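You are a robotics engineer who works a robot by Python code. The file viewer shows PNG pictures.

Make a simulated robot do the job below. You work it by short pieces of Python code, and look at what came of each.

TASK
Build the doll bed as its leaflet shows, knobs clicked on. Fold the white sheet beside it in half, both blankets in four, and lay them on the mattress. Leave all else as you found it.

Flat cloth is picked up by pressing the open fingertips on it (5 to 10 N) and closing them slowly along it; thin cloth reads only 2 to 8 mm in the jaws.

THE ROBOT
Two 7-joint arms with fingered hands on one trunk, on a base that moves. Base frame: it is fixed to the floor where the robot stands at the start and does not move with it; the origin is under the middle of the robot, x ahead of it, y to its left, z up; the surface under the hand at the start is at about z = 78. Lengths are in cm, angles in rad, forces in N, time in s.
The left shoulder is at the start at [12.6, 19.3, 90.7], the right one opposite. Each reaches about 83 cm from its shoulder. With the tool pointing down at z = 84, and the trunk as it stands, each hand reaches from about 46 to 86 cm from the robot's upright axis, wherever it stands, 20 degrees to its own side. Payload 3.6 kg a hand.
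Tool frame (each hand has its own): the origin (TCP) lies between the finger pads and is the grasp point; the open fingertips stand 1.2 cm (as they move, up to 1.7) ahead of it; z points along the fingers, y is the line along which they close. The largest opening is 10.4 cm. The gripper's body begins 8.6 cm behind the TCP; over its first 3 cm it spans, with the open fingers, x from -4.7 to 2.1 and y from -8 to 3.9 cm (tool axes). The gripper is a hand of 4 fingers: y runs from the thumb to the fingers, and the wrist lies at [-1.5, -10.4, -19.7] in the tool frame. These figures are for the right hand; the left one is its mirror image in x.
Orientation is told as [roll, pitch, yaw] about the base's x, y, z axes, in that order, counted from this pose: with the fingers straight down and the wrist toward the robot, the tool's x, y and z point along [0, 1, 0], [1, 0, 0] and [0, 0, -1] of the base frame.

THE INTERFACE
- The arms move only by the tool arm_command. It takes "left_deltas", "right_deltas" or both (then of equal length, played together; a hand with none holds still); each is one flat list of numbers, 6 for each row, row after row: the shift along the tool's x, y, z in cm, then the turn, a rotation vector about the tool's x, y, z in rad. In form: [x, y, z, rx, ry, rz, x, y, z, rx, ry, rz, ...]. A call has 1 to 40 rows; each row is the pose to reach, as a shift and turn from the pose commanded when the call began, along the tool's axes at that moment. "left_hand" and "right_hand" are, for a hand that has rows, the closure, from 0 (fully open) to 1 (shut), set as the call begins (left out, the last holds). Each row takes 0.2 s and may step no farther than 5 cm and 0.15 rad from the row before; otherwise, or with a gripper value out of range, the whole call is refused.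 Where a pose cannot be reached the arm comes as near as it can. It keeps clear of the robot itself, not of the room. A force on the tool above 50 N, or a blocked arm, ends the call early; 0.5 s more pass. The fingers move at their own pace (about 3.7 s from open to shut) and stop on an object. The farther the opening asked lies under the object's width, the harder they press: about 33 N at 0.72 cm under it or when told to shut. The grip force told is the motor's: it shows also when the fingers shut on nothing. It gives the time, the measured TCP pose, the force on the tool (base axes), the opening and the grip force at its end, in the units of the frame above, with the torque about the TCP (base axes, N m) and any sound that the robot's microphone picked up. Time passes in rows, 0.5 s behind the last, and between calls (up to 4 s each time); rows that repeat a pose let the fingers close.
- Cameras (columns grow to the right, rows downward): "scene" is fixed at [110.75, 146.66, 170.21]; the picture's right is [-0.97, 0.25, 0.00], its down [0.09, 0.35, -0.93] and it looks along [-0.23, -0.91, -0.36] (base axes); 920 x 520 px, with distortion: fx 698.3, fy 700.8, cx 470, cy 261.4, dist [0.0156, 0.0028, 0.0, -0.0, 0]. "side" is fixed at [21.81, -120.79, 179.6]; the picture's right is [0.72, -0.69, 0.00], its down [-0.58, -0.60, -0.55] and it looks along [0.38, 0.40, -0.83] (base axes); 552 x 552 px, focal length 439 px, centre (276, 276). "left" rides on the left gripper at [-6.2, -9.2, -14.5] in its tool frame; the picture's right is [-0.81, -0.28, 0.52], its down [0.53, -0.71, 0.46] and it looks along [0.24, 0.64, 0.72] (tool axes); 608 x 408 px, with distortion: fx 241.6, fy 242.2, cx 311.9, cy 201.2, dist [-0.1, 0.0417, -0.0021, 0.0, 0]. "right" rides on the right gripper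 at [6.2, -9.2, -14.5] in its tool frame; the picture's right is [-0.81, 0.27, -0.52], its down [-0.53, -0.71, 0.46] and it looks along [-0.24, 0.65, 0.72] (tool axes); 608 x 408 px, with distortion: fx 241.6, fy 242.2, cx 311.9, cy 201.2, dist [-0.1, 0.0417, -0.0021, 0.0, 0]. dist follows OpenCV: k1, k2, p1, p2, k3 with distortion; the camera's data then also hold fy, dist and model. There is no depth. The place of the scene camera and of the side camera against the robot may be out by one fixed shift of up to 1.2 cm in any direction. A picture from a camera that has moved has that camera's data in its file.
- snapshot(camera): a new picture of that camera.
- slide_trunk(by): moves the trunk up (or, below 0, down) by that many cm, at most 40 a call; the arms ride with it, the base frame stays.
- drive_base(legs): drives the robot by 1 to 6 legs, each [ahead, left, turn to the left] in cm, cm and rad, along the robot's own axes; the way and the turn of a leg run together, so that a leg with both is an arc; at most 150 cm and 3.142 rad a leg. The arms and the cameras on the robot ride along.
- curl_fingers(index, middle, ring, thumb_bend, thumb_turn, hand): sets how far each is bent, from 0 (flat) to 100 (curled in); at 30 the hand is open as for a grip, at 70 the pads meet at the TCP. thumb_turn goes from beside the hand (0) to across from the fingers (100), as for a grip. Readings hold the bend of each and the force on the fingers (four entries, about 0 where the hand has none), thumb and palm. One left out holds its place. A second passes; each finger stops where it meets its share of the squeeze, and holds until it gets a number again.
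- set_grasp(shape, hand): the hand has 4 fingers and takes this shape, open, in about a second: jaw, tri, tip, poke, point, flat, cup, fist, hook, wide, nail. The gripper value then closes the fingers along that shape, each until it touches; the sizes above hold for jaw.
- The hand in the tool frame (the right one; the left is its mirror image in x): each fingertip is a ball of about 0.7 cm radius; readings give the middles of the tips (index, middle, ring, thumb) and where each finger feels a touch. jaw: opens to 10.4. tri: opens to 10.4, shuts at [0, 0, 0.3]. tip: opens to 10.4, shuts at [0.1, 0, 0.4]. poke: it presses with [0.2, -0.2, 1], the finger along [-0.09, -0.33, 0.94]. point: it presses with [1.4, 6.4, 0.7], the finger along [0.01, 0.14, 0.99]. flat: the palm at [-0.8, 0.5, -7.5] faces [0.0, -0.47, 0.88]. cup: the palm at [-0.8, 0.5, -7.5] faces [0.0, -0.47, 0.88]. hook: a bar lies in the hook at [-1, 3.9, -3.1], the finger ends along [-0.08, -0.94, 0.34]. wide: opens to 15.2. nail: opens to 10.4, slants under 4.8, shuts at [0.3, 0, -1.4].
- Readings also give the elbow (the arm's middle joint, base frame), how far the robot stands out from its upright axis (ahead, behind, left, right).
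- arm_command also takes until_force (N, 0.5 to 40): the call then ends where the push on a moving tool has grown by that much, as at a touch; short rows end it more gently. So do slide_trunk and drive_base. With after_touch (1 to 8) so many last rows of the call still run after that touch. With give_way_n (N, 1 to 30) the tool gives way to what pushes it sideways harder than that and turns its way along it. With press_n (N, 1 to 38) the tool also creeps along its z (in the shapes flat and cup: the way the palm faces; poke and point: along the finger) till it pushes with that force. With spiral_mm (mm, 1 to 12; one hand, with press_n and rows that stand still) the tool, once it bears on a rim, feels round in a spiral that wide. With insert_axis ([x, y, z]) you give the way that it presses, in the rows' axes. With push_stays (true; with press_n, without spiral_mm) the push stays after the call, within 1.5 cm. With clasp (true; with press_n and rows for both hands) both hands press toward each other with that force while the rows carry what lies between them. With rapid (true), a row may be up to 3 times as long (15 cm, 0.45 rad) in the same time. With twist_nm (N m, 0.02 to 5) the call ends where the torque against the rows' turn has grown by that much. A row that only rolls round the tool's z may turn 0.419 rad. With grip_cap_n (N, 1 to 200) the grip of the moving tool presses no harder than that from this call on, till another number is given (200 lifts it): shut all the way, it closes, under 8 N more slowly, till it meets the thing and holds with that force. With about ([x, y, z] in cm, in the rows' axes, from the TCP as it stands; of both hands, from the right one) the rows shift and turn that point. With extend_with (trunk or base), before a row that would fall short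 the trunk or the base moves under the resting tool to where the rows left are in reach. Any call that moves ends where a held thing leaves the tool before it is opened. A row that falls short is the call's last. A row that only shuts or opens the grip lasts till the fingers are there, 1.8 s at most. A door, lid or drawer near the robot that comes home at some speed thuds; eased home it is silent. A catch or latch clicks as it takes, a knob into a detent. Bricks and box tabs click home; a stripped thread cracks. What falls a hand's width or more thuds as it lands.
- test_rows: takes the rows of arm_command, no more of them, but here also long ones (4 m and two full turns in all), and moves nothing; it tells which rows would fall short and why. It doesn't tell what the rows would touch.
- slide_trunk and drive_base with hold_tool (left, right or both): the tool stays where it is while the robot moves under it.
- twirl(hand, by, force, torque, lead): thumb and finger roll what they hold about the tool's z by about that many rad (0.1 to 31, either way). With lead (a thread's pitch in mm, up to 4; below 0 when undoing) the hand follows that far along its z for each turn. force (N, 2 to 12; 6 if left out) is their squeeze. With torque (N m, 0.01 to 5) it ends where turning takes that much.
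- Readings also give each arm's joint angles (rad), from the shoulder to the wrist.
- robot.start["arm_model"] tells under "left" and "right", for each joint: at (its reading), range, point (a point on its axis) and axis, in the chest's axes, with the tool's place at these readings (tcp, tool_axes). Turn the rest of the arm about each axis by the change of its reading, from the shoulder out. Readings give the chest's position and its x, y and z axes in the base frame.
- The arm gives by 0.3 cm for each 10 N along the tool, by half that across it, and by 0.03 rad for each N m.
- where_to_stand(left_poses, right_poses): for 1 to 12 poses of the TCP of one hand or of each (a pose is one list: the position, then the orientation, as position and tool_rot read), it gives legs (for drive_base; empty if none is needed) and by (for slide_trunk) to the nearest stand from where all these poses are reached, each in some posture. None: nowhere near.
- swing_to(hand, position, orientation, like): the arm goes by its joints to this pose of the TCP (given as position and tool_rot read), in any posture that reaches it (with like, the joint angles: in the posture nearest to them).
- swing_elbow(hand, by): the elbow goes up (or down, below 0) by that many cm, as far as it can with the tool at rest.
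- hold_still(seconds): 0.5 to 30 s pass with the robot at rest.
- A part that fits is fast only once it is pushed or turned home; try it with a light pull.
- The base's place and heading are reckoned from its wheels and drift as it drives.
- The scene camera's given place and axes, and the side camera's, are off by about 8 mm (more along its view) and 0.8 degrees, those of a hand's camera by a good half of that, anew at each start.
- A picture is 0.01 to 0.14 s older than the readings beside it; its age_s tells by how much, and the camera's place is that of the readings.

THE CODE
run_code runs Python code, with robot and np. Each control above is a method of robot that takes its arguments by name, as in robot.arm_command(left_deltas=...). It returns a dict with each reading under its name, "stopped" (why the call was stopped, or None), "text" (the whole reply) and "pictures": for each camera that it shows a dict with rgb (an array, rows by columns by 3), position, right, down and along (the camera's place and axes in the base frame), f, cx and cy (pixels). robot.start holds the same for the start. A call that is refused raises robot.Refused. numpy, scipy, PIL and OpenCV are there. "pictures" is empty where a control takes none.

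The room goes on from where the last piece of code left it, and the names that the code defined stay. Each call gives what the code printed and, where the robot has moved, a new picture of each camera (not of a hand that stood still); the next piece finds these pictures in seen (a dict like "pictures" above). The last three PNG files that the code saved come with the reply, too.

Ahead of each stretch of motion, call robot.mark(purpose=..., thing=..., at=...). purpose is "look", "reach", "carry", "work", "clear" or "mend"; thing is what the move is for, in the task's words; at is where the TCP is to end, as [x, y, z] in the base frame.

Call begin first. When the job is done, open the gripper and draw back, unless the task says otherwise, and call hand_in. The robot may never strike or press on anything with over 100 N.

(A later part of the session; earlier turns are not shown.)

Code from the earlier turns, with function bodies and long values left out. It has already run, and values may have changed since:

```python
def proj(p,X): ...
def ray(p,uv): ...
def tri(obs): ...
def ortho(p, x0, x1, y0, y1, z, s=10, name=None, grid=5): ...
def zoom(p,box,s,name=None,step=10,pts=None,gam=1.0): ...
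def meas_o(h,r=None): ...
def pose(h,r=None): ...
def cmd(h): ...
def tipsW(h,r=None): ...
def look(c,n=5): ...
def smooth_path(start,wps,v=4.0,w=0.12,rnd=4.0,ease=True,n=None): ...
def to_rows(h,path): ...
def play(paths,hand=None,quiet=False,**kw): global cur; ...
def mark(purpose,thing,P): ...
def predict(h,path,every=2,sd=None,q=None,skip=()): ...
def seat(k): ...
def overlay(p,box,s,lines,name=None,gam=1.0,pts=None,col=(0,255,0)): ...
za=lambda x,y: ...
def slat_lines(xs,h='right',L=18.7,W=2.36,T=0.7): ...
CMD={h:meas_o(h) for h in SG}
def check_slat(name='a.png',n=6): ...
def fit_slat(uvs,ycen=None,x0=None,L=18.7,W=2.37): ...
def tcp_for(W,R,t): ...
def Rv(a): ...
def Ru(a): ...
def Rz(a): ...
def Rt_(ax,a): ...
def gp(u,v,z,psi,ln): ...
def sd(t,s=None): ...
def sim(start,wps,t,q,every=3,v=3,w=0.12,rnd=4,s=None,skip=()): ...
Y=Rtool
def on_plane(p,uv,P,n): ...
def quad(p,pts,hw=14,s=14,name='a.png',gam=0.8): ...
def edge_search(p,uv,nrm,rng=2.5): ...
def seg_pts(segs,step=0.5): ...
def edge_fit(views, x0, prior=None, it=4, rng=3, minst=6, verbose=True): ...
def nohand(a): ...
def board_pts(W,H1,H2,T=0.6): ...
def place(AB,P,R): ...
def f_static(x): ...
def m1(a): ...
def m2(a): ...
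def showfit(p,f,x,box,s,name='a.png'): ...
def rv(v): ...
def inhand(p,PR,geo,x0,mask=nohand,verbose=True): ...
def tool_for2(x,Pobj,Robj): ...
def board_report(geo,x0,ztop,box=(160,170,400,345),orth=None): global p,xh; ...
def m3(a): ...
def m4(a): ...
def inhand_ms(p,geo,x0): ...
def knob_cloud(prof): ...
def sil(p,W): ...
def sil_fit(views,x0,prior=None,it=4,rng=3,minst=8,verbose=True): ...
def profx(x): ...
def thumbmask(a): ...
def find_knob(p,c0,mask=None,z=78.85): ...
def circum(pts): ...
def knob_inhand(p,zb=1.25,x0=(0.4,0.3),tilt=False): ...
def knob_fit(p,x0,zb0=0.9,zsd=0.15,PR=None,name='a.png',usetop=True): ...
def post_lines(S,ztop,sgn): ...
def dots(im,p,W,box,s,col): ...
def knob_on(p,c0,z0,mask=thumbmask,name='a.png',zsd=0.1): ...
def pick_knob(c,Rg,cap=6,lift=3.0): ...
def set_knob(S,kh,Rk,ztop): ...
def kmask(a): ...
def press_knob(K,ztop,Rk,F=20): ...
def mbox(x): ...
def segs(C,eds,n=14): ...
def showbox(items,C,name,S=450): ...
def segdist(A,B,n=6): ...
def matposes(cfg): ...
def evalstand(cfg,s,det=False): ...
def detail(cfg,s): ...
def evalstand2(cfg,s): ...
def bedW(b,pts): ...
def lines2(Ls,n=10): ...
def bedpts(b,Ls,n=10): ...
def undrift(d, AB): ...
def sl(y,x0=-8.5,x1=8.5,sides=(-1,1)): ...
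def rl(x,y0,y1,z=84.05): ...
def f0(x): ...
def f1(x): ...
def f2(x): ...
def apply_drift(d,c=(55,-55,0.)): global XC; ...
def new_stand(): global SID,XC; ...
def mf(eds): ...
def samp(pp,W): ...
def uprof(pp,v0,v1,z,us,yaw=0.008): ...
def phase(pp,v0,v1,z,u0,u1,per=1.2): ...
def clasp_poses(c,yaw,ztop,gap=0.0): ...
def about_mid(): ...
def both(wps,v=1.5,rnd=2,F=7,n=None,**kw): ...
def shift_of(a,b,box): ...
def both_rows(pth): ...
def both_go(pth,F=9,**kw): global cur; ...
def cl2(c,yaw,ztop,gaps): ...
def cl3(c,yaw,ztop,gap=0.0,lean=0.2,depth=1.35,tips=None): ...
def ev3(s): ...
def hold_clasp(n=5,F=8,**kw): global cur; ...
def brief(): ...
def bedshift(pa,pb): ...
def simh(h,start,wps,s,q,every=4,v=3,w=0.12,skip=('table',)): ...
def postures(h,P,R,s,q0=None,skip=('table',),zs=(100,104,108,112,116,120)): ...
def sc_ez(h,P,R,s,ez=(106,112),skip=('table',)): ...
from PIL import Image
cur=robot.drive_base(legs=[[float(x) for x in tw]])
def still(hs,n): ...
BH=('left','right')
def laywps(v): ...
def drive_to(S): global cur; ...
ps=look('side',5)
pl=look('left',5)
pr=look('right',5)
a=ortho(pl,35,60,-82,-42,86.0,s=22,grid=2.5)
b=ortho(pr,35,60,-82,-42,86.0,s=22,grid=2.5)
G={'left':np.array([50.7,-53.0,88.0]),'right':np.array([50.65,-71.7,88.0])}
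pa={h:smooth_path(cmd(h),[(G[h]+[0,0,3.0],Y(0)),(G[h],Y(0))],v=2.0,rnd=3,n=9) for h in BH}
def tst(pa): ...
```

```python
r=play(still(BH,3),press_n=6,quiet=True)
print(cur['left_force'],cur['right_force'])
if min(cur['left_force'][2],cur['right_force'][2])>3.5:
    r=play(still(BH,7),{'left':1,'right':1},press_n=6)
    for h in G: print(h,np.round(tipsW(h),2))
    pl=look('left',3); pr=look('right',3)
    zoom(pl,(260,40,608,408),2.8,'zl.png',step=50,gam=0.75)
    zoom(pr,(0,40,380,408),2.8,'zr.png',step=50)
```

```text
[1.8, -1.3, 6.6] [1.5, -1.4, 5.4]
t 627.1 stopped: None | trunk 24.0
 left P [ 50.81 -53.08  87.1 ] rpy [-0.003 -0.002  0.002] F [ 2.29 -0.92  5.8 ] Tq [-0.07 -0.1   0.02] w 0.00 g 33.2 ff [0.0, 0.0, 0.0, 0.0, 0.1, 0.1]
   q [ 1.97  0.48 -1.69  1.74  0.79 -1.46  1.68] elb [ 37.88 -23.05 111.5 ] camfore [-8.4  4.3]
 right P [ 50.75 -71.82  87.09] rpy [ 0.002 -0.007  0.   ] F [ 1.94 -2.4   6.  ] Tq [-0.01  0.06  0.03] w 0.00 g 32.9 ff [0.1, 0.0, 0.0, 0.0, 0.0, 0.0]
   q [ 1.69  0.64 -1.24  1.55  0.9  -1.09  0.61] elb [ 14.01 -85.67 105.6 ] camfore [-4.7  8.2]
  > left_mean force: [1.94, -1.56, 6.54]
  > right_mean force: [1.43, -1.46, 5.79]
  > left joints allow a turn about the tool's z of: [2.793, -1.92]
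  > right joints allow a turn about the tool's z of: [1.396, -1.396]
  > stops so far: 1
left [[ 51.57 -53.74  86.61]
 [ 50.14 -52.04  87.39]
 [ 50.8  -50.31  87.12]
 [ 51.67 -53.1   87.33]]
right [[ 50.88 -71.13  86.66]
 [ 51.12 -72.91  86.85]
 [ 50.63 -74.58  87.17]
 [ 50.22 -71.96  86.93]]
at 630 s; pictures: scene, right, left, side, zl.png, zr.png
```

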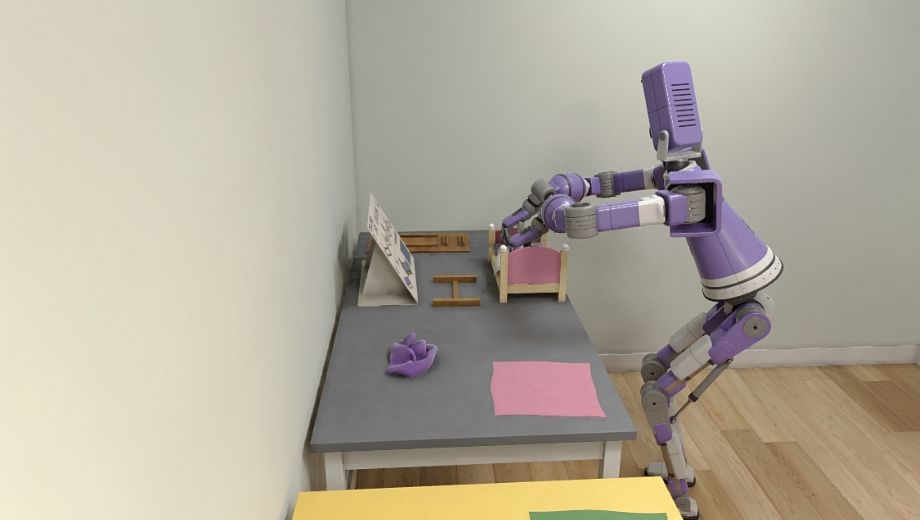

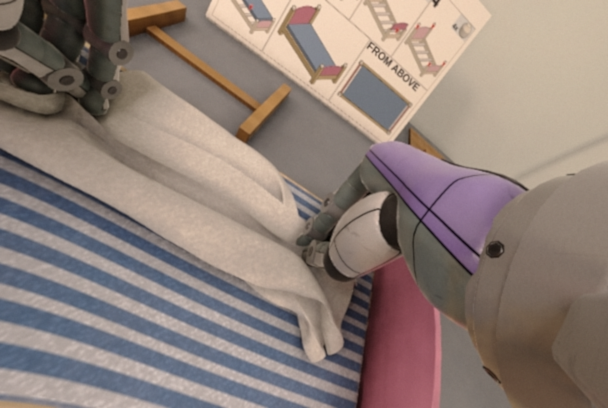

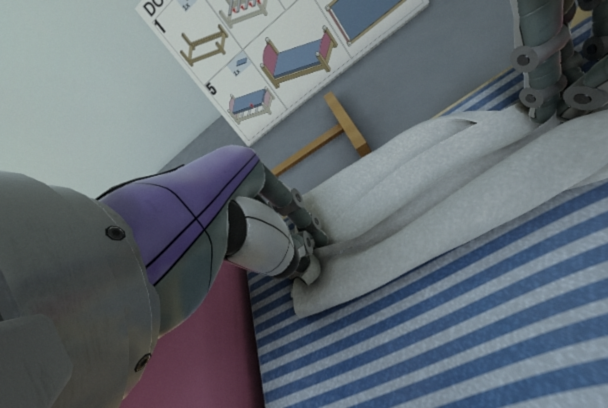

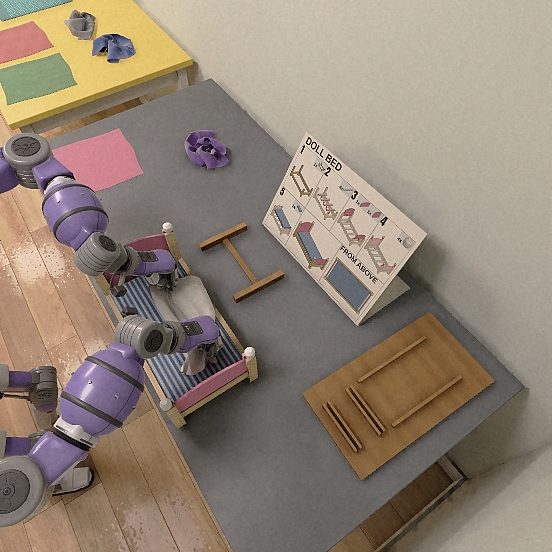

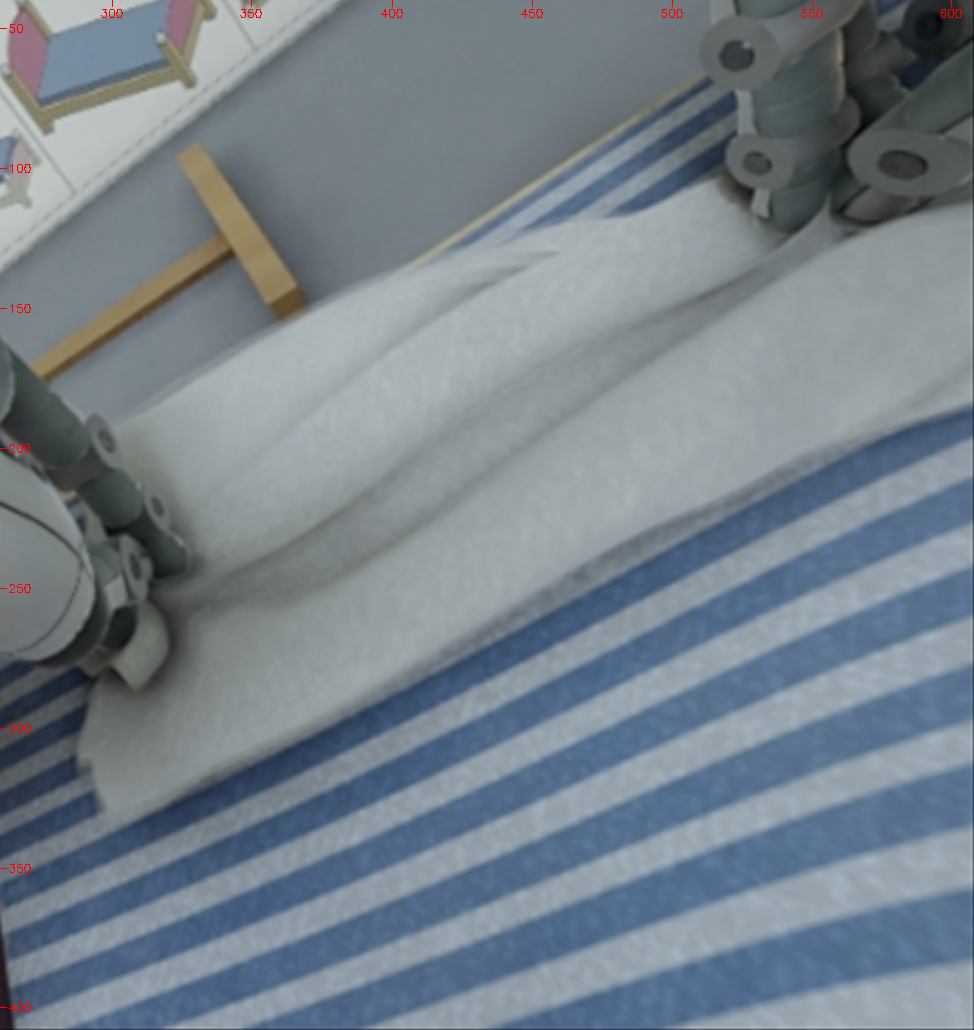

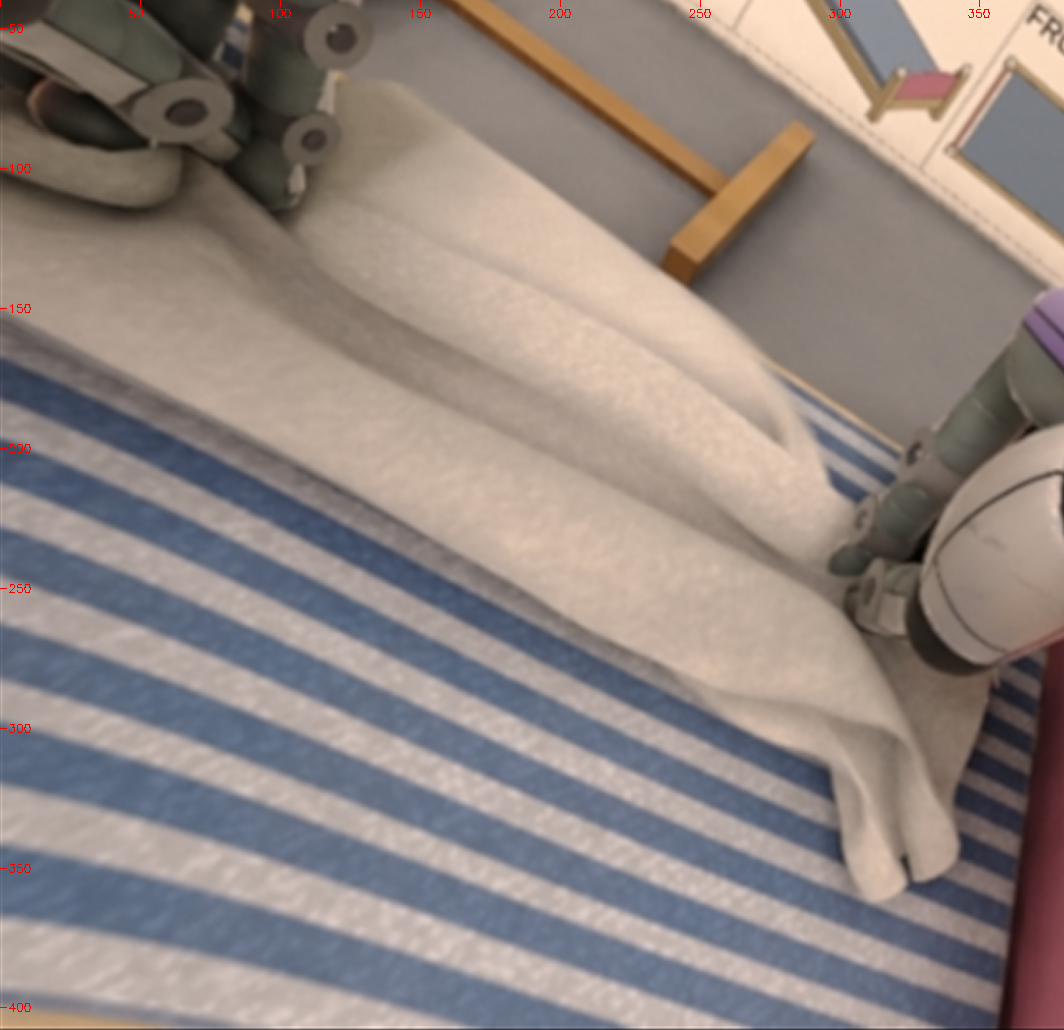

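```python
for h in BH: CMD[h]=meas_o(h)
pa={h:smooth_path(cmd(h),[(pose(h)[0]+[0,0,4.0],Y(0)),(np.array([44.0,pose(h)[0][1],102.5]),Y(0))],v=1.6,rnd=4,n=14) for h in BH}
if tst(pa):
    mark('mend','white sheet',(44,-62.3,102.5))
    r=play(pa)
    pl=look('left',3); pr=look('right',3); pc=look('scene',3)
    zoom(pl,(260,40,608,408),2.8,'zl.png',step=50,gam=0.75)
    zoom(pr,(0,40,380,408),2.8,'zr.png',step=50)
    zoom(pc,(470,160,600,290),7,'zc.png',step=20)
```

```text
t 630.3 stopped: stopped in row 2 (left hand): the held thing left the tool; the commanded pose is now the measured one | trunk 23.9
 left P [ 50.67 -53.    87.12] rpy [-0.002  0.004  0.   ] F [ 0.4  -0.54  0.9 ] Tq [-0.04 -0.07  0.  ] w 0.00 g 33.3 ff [0.1, 0.0, 0.0, 0.1, 0.0, 0.1]
   q [ 1.98  0.48 -1.69  1.75  0.8  -1.46  1.67] elb [ 37.88 -23.05 111.5 ] camfore [-8.4  4.3]
 right P [ 50.66 -71.71  87.16] rpy [ 0.002 -0.004  0.002] F [ 1.01 -0.53  1.7 ] Tq [-0.    0.13  0.03] w 0.00 g 32.6 ff [0.0, 0.0, 0.0, 0.0, 0.1, 0.0]
   q [ 1.69  0.65 -1.24  1.55  0.9  -1.09  0.61] elb [ 14.01 -85.67 105.7 ] camfore [-4.7  8.2]
  > left joints allow a turn about the tool's z of: [2.793, -1.92]
  > right joints allow a turn about the tool's z of: [1.396, -1.396]
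  > stops so far: 1
  > stopped in row 2 (left hand): the held thing left the tool; the commanded pose is now the measured one
at 631 s; pictures: scene, side, zl.png, zr.png, zc.png
```

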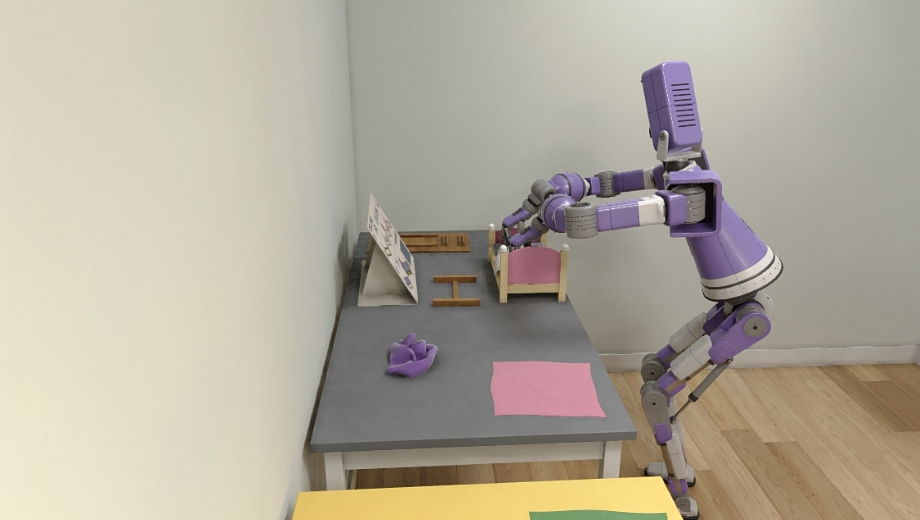

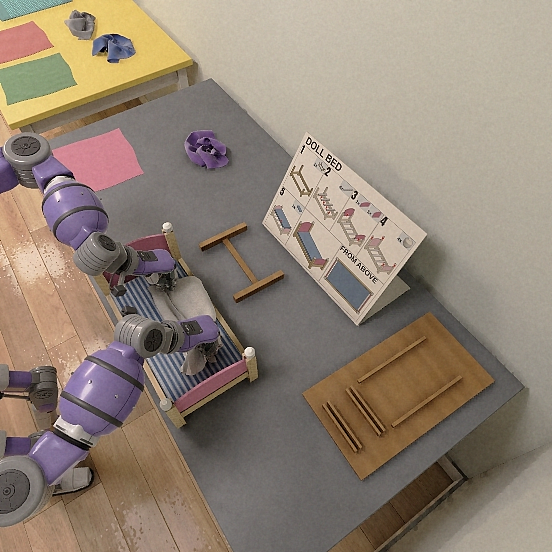

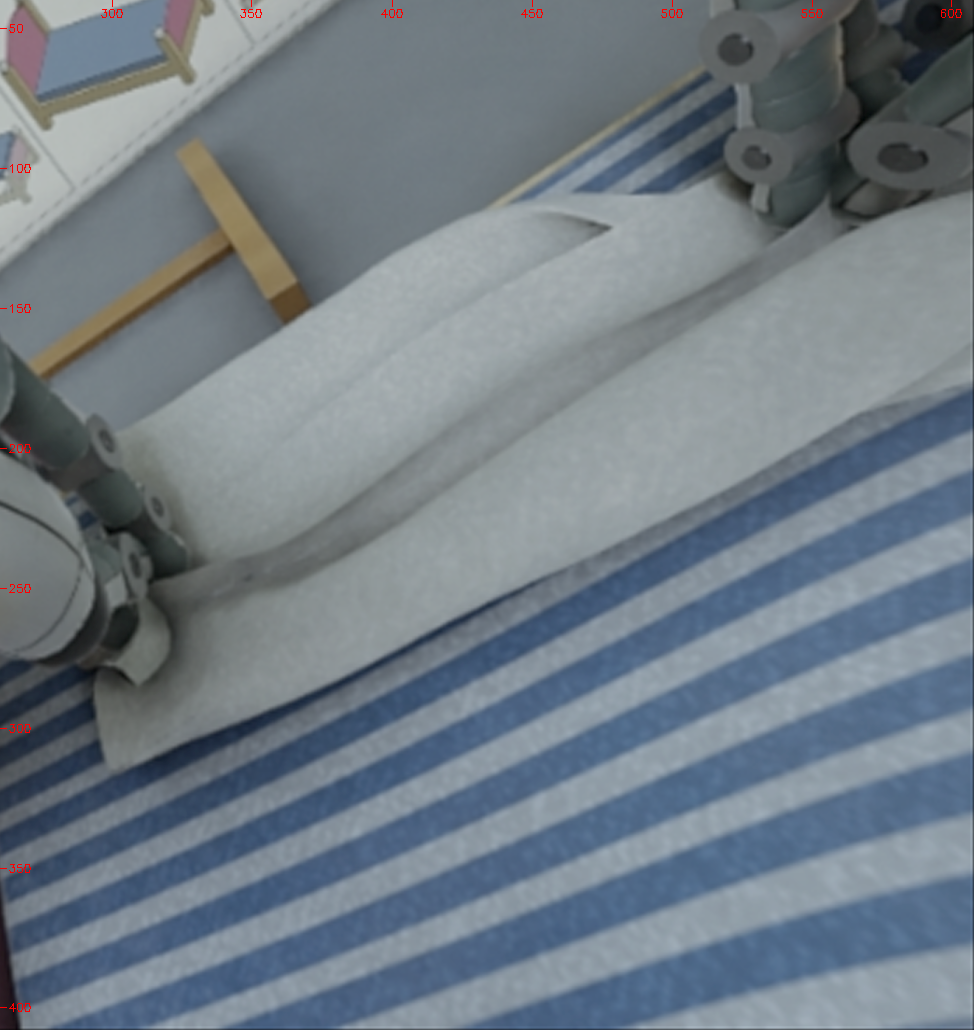

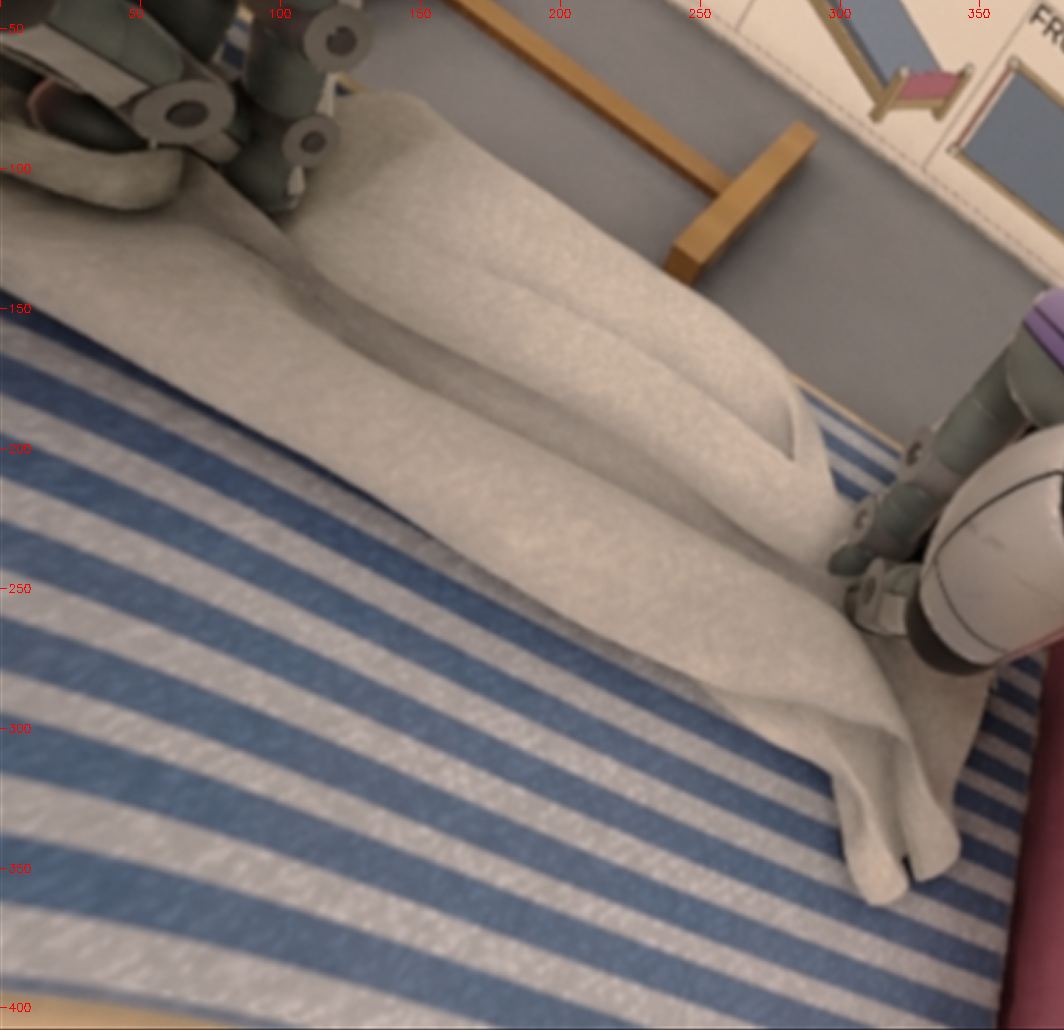

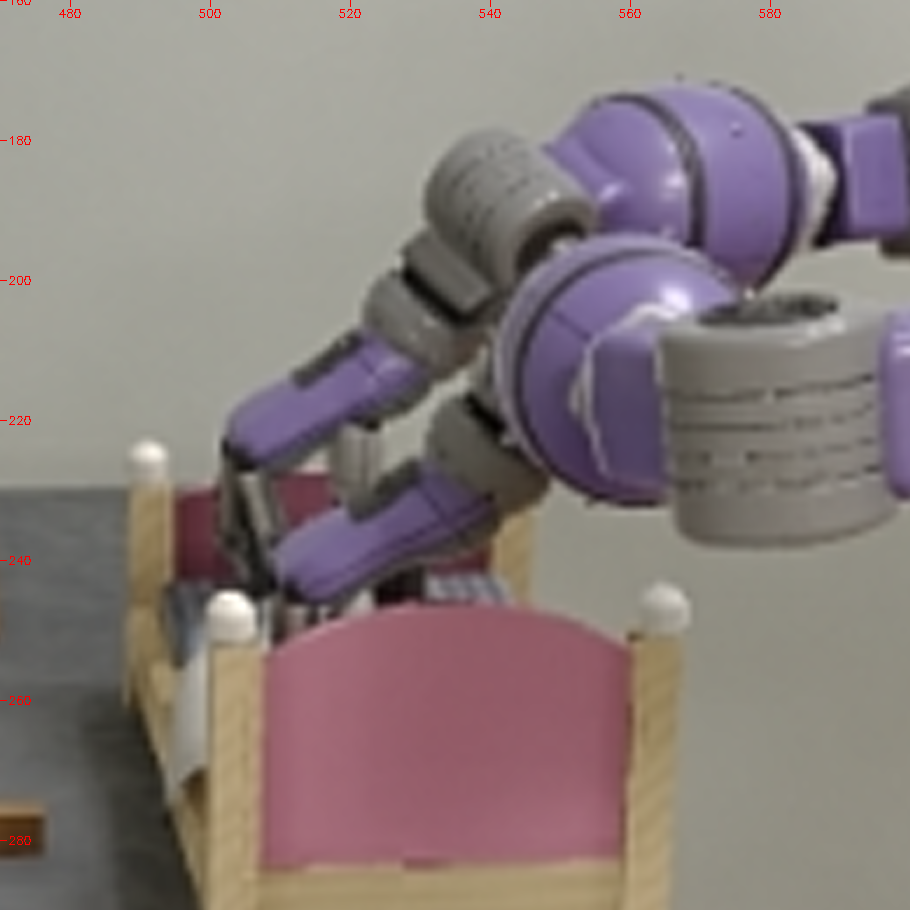

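```python
ps=look('side',1)
zoom(ps,(110,230,270,400),6,'zs.png',step=20)
ortho(ps,32,66,-85,-38,86.0,s=20,name='os.png',grid=2.5)
a=ortho(pl,38,66,-82,-42,86.0,s=20,grid=2.5); b=ortho(pr,38,66,-82,-42,86.0,s=20,grid=2.5)
Image.fromarray(np.vstack([a,b])).save('olr.png')
for h in BH: print(cur[h+'_bend'],cur[h+'_fingertips'])
```

```text
[69.0, 75.0, 72.0, 79.0, 100.0] [[-0.67, 0.72, 0.41], [1.04, -0.66, -0.29], [2.77, 0.0, -0.03], [0.06, 0.89, -0.36]]
[70.0, 71.0, 72.0, 70.0, 100.0] [[0.69, 0.13, 0.43], [-1.09, 0.37, 0.24], [-2.76, -0.12, -0.09], [-0.14, -0.53, 0.16]]
at 631 s; pictures: zs.png, os.png, olr.png
```

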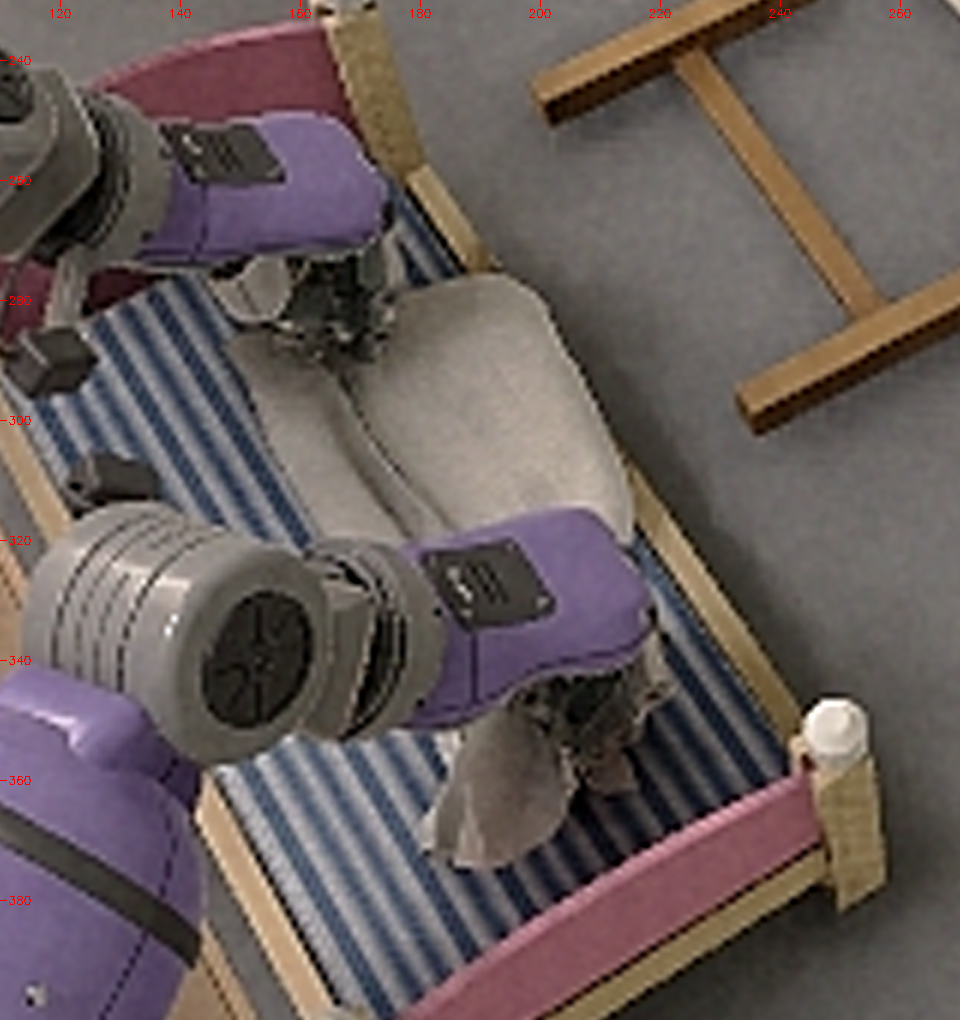

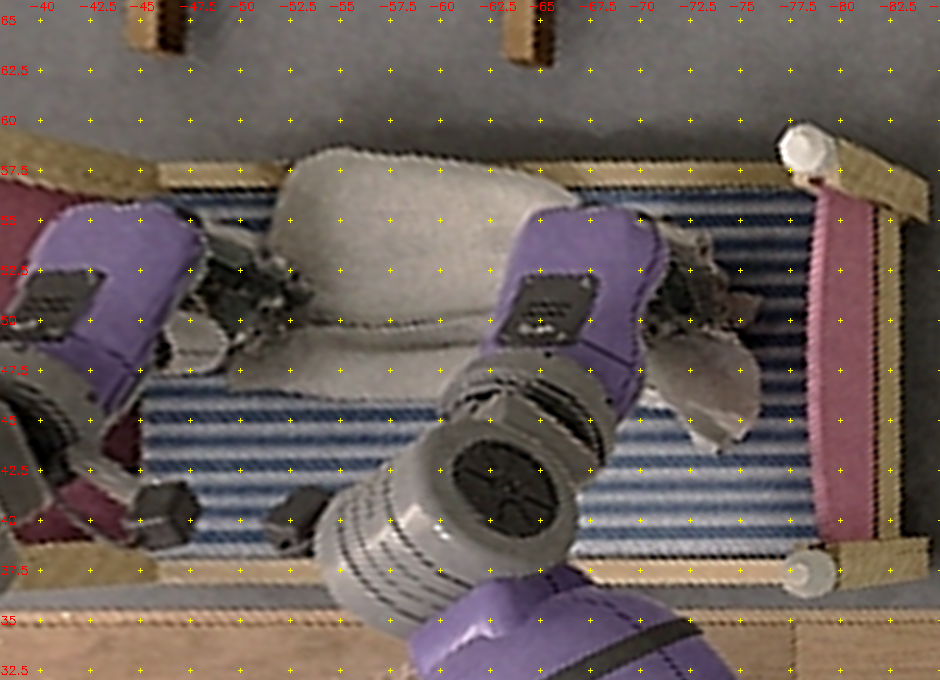

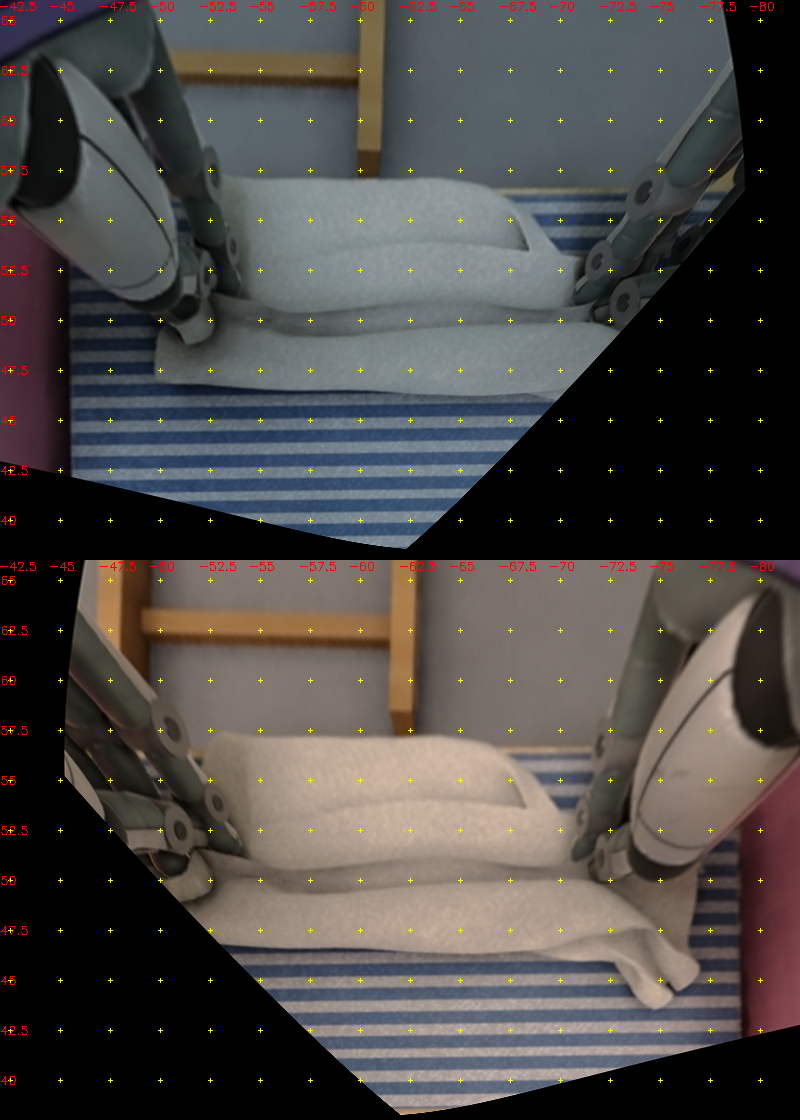

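```python
for h in BH: CMD[h]=meas_o(h)
pa={h:smooth_path(cmd(h),[(pose(h)[0]+[0,0,4.0],Y(0)),(np.array([48.0,pose(h)[0][1],104]),Y(0))],v=1.8,rnd=4,n=13) for h in BH}
mark('mend','white sheet',(48,-62.3,104))
r=play(pa,grip_cap_n=10)
pl=look('left',1); pr=look('right',1); pc=look('scene',1)
zoom(pc,(470,160,600,290),7,'zc.png',step=20)
```

```text
t 633.7 stopped: None | trunk 23.9
 left P [ 47.97 -53.02 104.01] rpy [0.    0.005 0.   ] F [-0.25  0.26 -0.4 ] Tq [-0.04 -0.07 -0.01] w 0.12 g 3.2 ff [0.0, 0.0, 0.0, 0.0, 0.0, 0.0]
   q [ 2.25  0.48 -1.48  1.83  1.11 -1.73  1.58] elb [ 37.65 -22.89 119.9 ] camfore [-6.9  6.5]
 right P [ 48.01 -71.73 103.98] rpy [ 0.004 -0.004  0.002] F [0.39 0.07 0.7 ] Tq [ 0.01  0.11 -0.01] w 0.00 g 10.1 ff [0.0, 0.1, 0.0, 0.0, 0.0, 0.0]
   q [ 1.97  0.69 -1.12  1.68  1.14 -1.42  0.6 ] elb [ 14.48 -87.21 113.1 ] camfore [-3.4  8.8]
  > left joints allow a turn about the tool's z of: [2.967, -1.92]
  > right joints allow a turn about the tool's z of: [2.269, -1.745]
  > stops so far: 1
at 634 s; pictures: scene, right, left, side, zc.png
```

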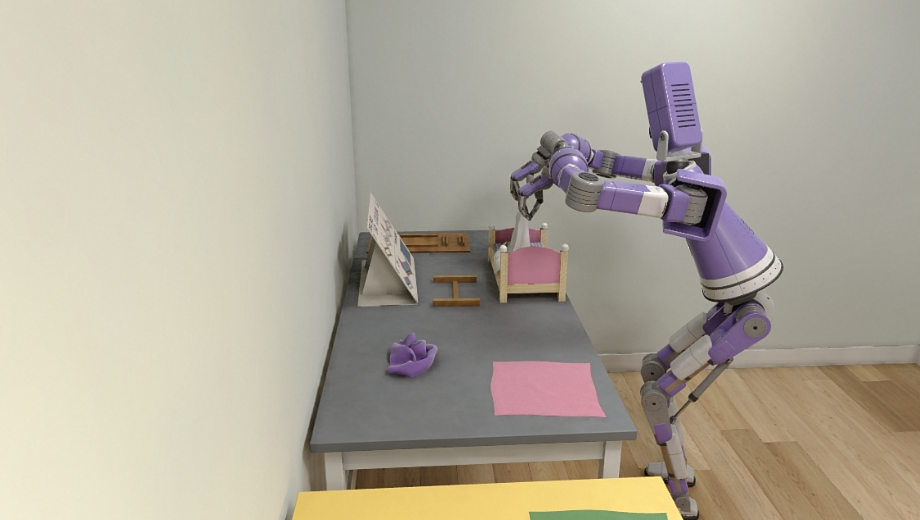

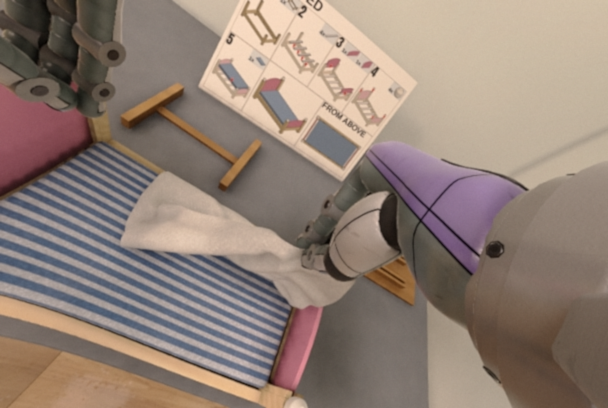

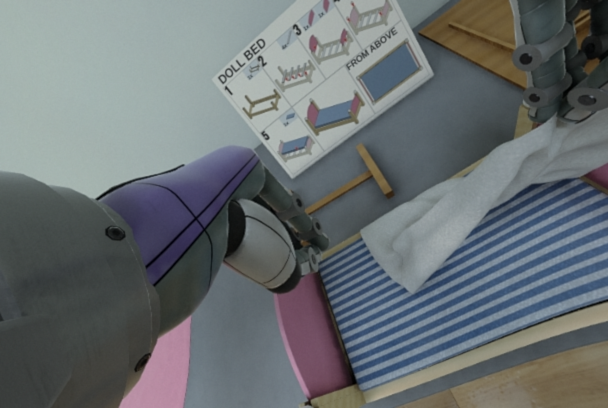

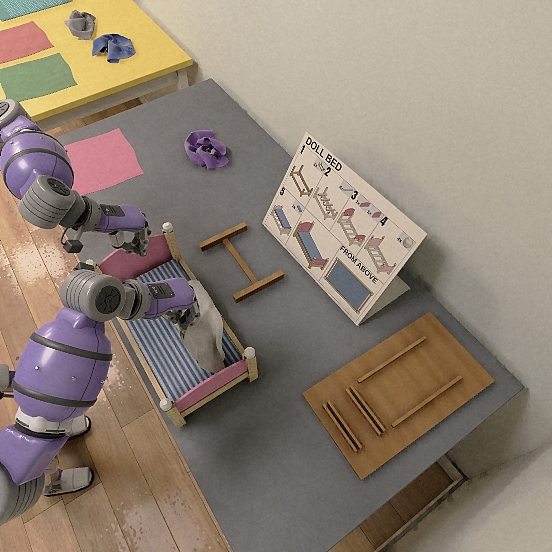

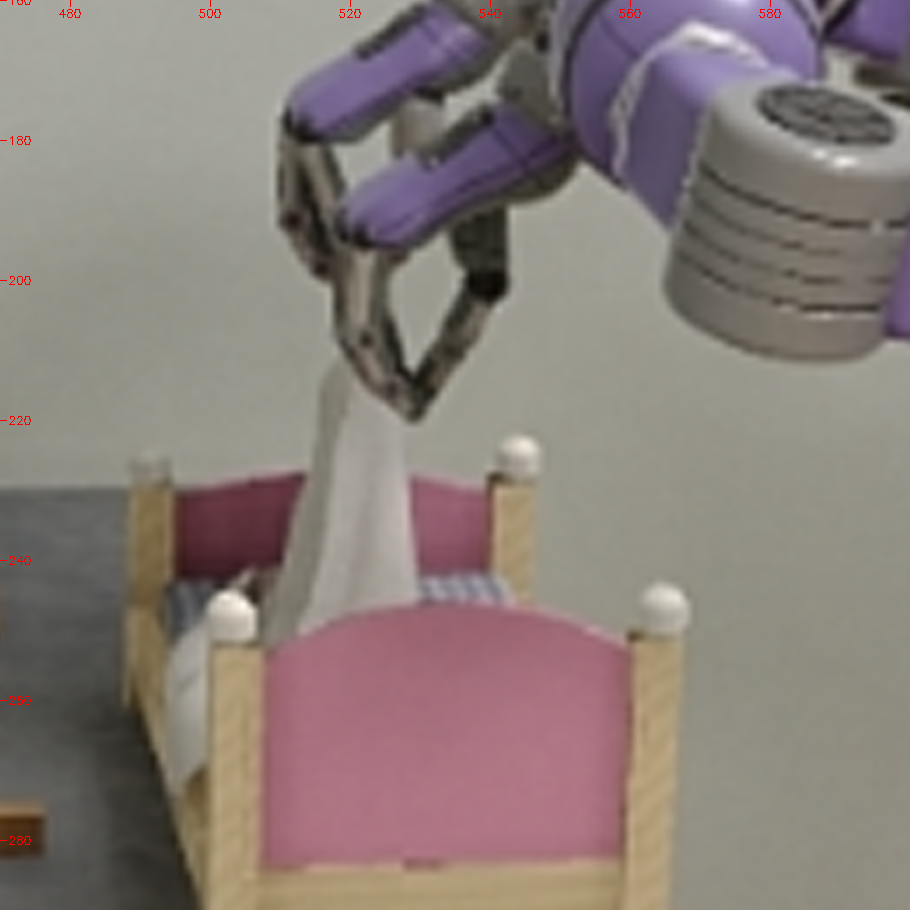

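```python
pl=look('left',3); pr=look('right',3); ps=look('side',4)
zoom(pl,(330,80,608,320),4,'zl.png',step=50,gam=0.75)
zoom(pr,(100,150,380,330),4,'zr.png',step=50)
zoom(ps,(150,250,270,400),7,'zs.png',step=20)
```

```text
at 634 s; pictures: zl.png, zr.png, zs.png
```

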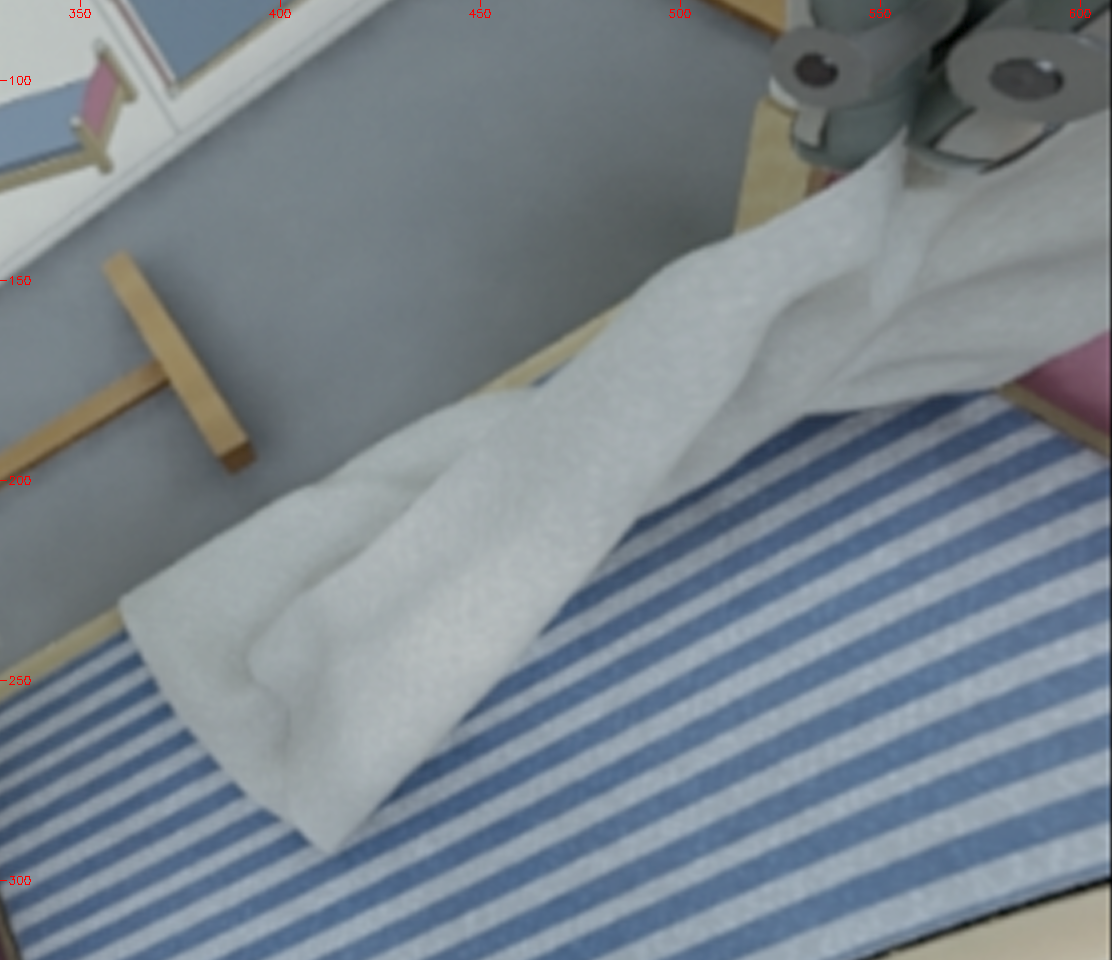

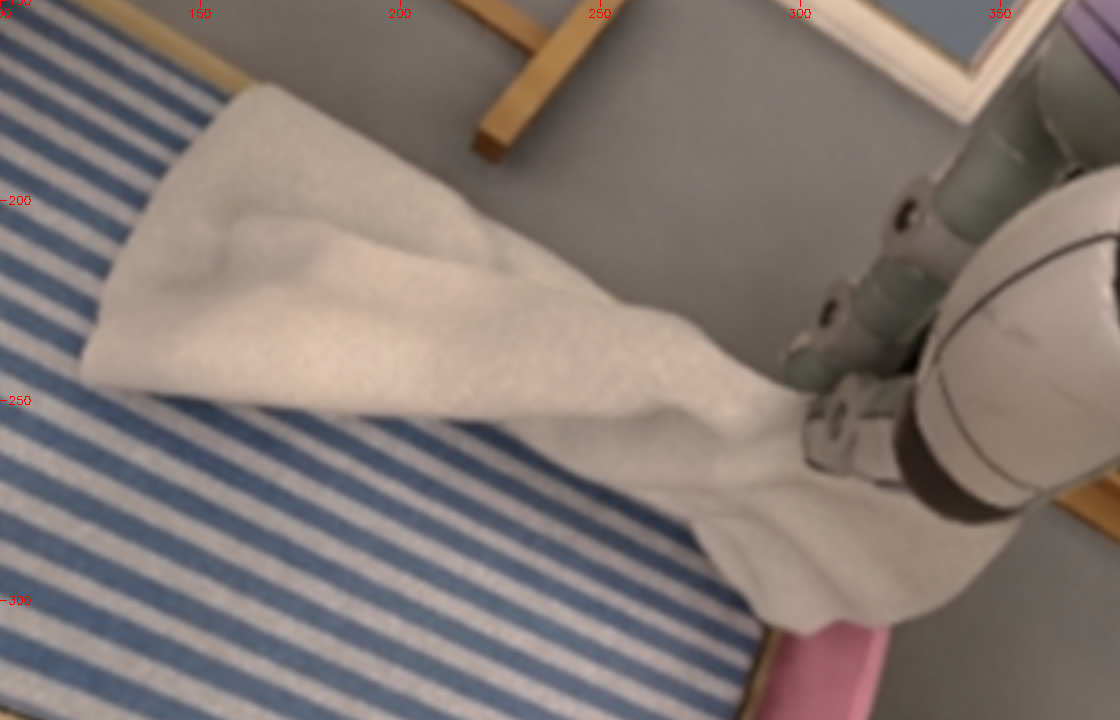

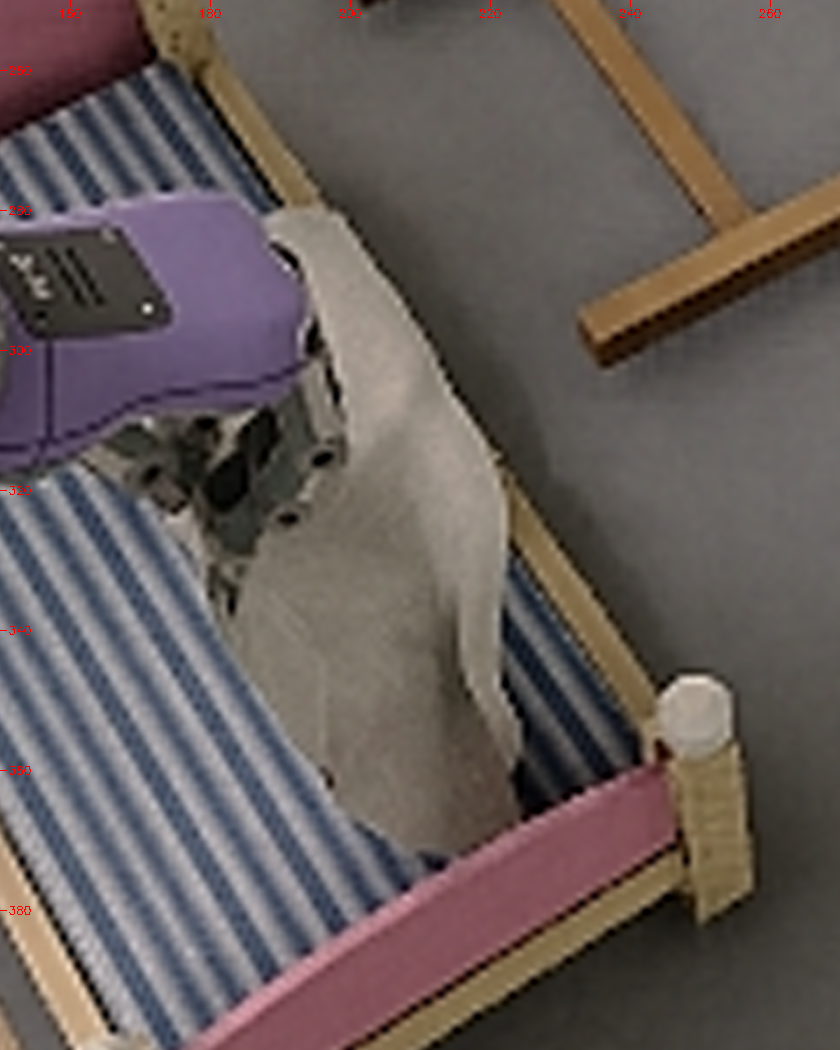

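```python
pc=look('scene',4)
A=tri([(pl,(412.5,292)),(pr,(121,243))]); print(A, np.linalg.norm(A[0]-pose('right')[0]+[0,0,.5]))
B=tri([(pl,(360,230)),(pr,(167,172))]); print(B)
print('side proj A',proj(ps,A[0]), 'scene',proj(pc,A[0]))
# depth along right-cam rays seen in the side / scene cameras
for px in [(300,308),(355,280),(273,280)]:
    d=ray(pr,[px])[0]; o=np.array(pr['position'])
    print(px,[ (np.round(o+d*t,1).tolist(), np.round(proj(ps,o+d*t)[0]).tolist(), np.round(proj(pl,o+d*t)[0]).tolist()) for t in (24,28,32,36)])
zoom(pc,(480,195,550,285),11,'zc.png',step=10)
print(on_plane(pc,(494.5,273.5),[58.7,0,0],np.array([1.,0,0])), on_plane(pc,(494.5,273.5),[60,0,0],np.array([1.,0,0])))
```

```text
(array([ 45.79, -56.58,  87.12]), [array([-0.2, -0.5]), array([-0.4,  0.5])]) 22.413217500876506
(array([ 58.49, -53.61,  83.98]), [array([0.1, 0.2]), array([ 0.2, -0.2])])
side proj A [[155.81 307.46]] scene [[531.89 259.8 ]]
(300, 308) [([45.4, -74.9, 98.2], [181.0, 348.0], [633.0, 151.0]), ([46.5, -76.5, 94.7], [192.0, 358.0], [615.0, 158.0]), ([47.6, -78.1, 91.2], [203.0, 368.0], [603.0, 163.0]), ([48.7, -79.7, 87.7], [214.0, 377.0], [594.0, 166.0])]
(355, 280) [([48.9, -77.9, 101.5], [201.0, 344.0], [666.0, 51.0]), ([50.6, -80.0, 98.6], [216.0, 353.0], [642.0, 63.0]), ([52.4, -82.1, 95.7], [231.0, 363.0], [626.0, 71.0]), ([54.1, -84.2, 92.7], [244.0, 372.0], [615.0, 76.0])]
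(273, 280) [([46.8, -71.6, 97.5], [180.0, 334.0], [552.0, 171.0]), ([48.1, -72.7, 93.9], [192.0, 342.0], [541.0, 176.0]), ([49.5, -73.8, 90.3], [202.0, 349.0], [533.0, 180.0]), ([50.9, -74.9, 86.7], [212.0, 356.0], [527.0, 183.0])]
[ 58.7  -54.62  83.23] [ 60.   -43.17  87.78]
at 634 s; pictures: zc.png
```

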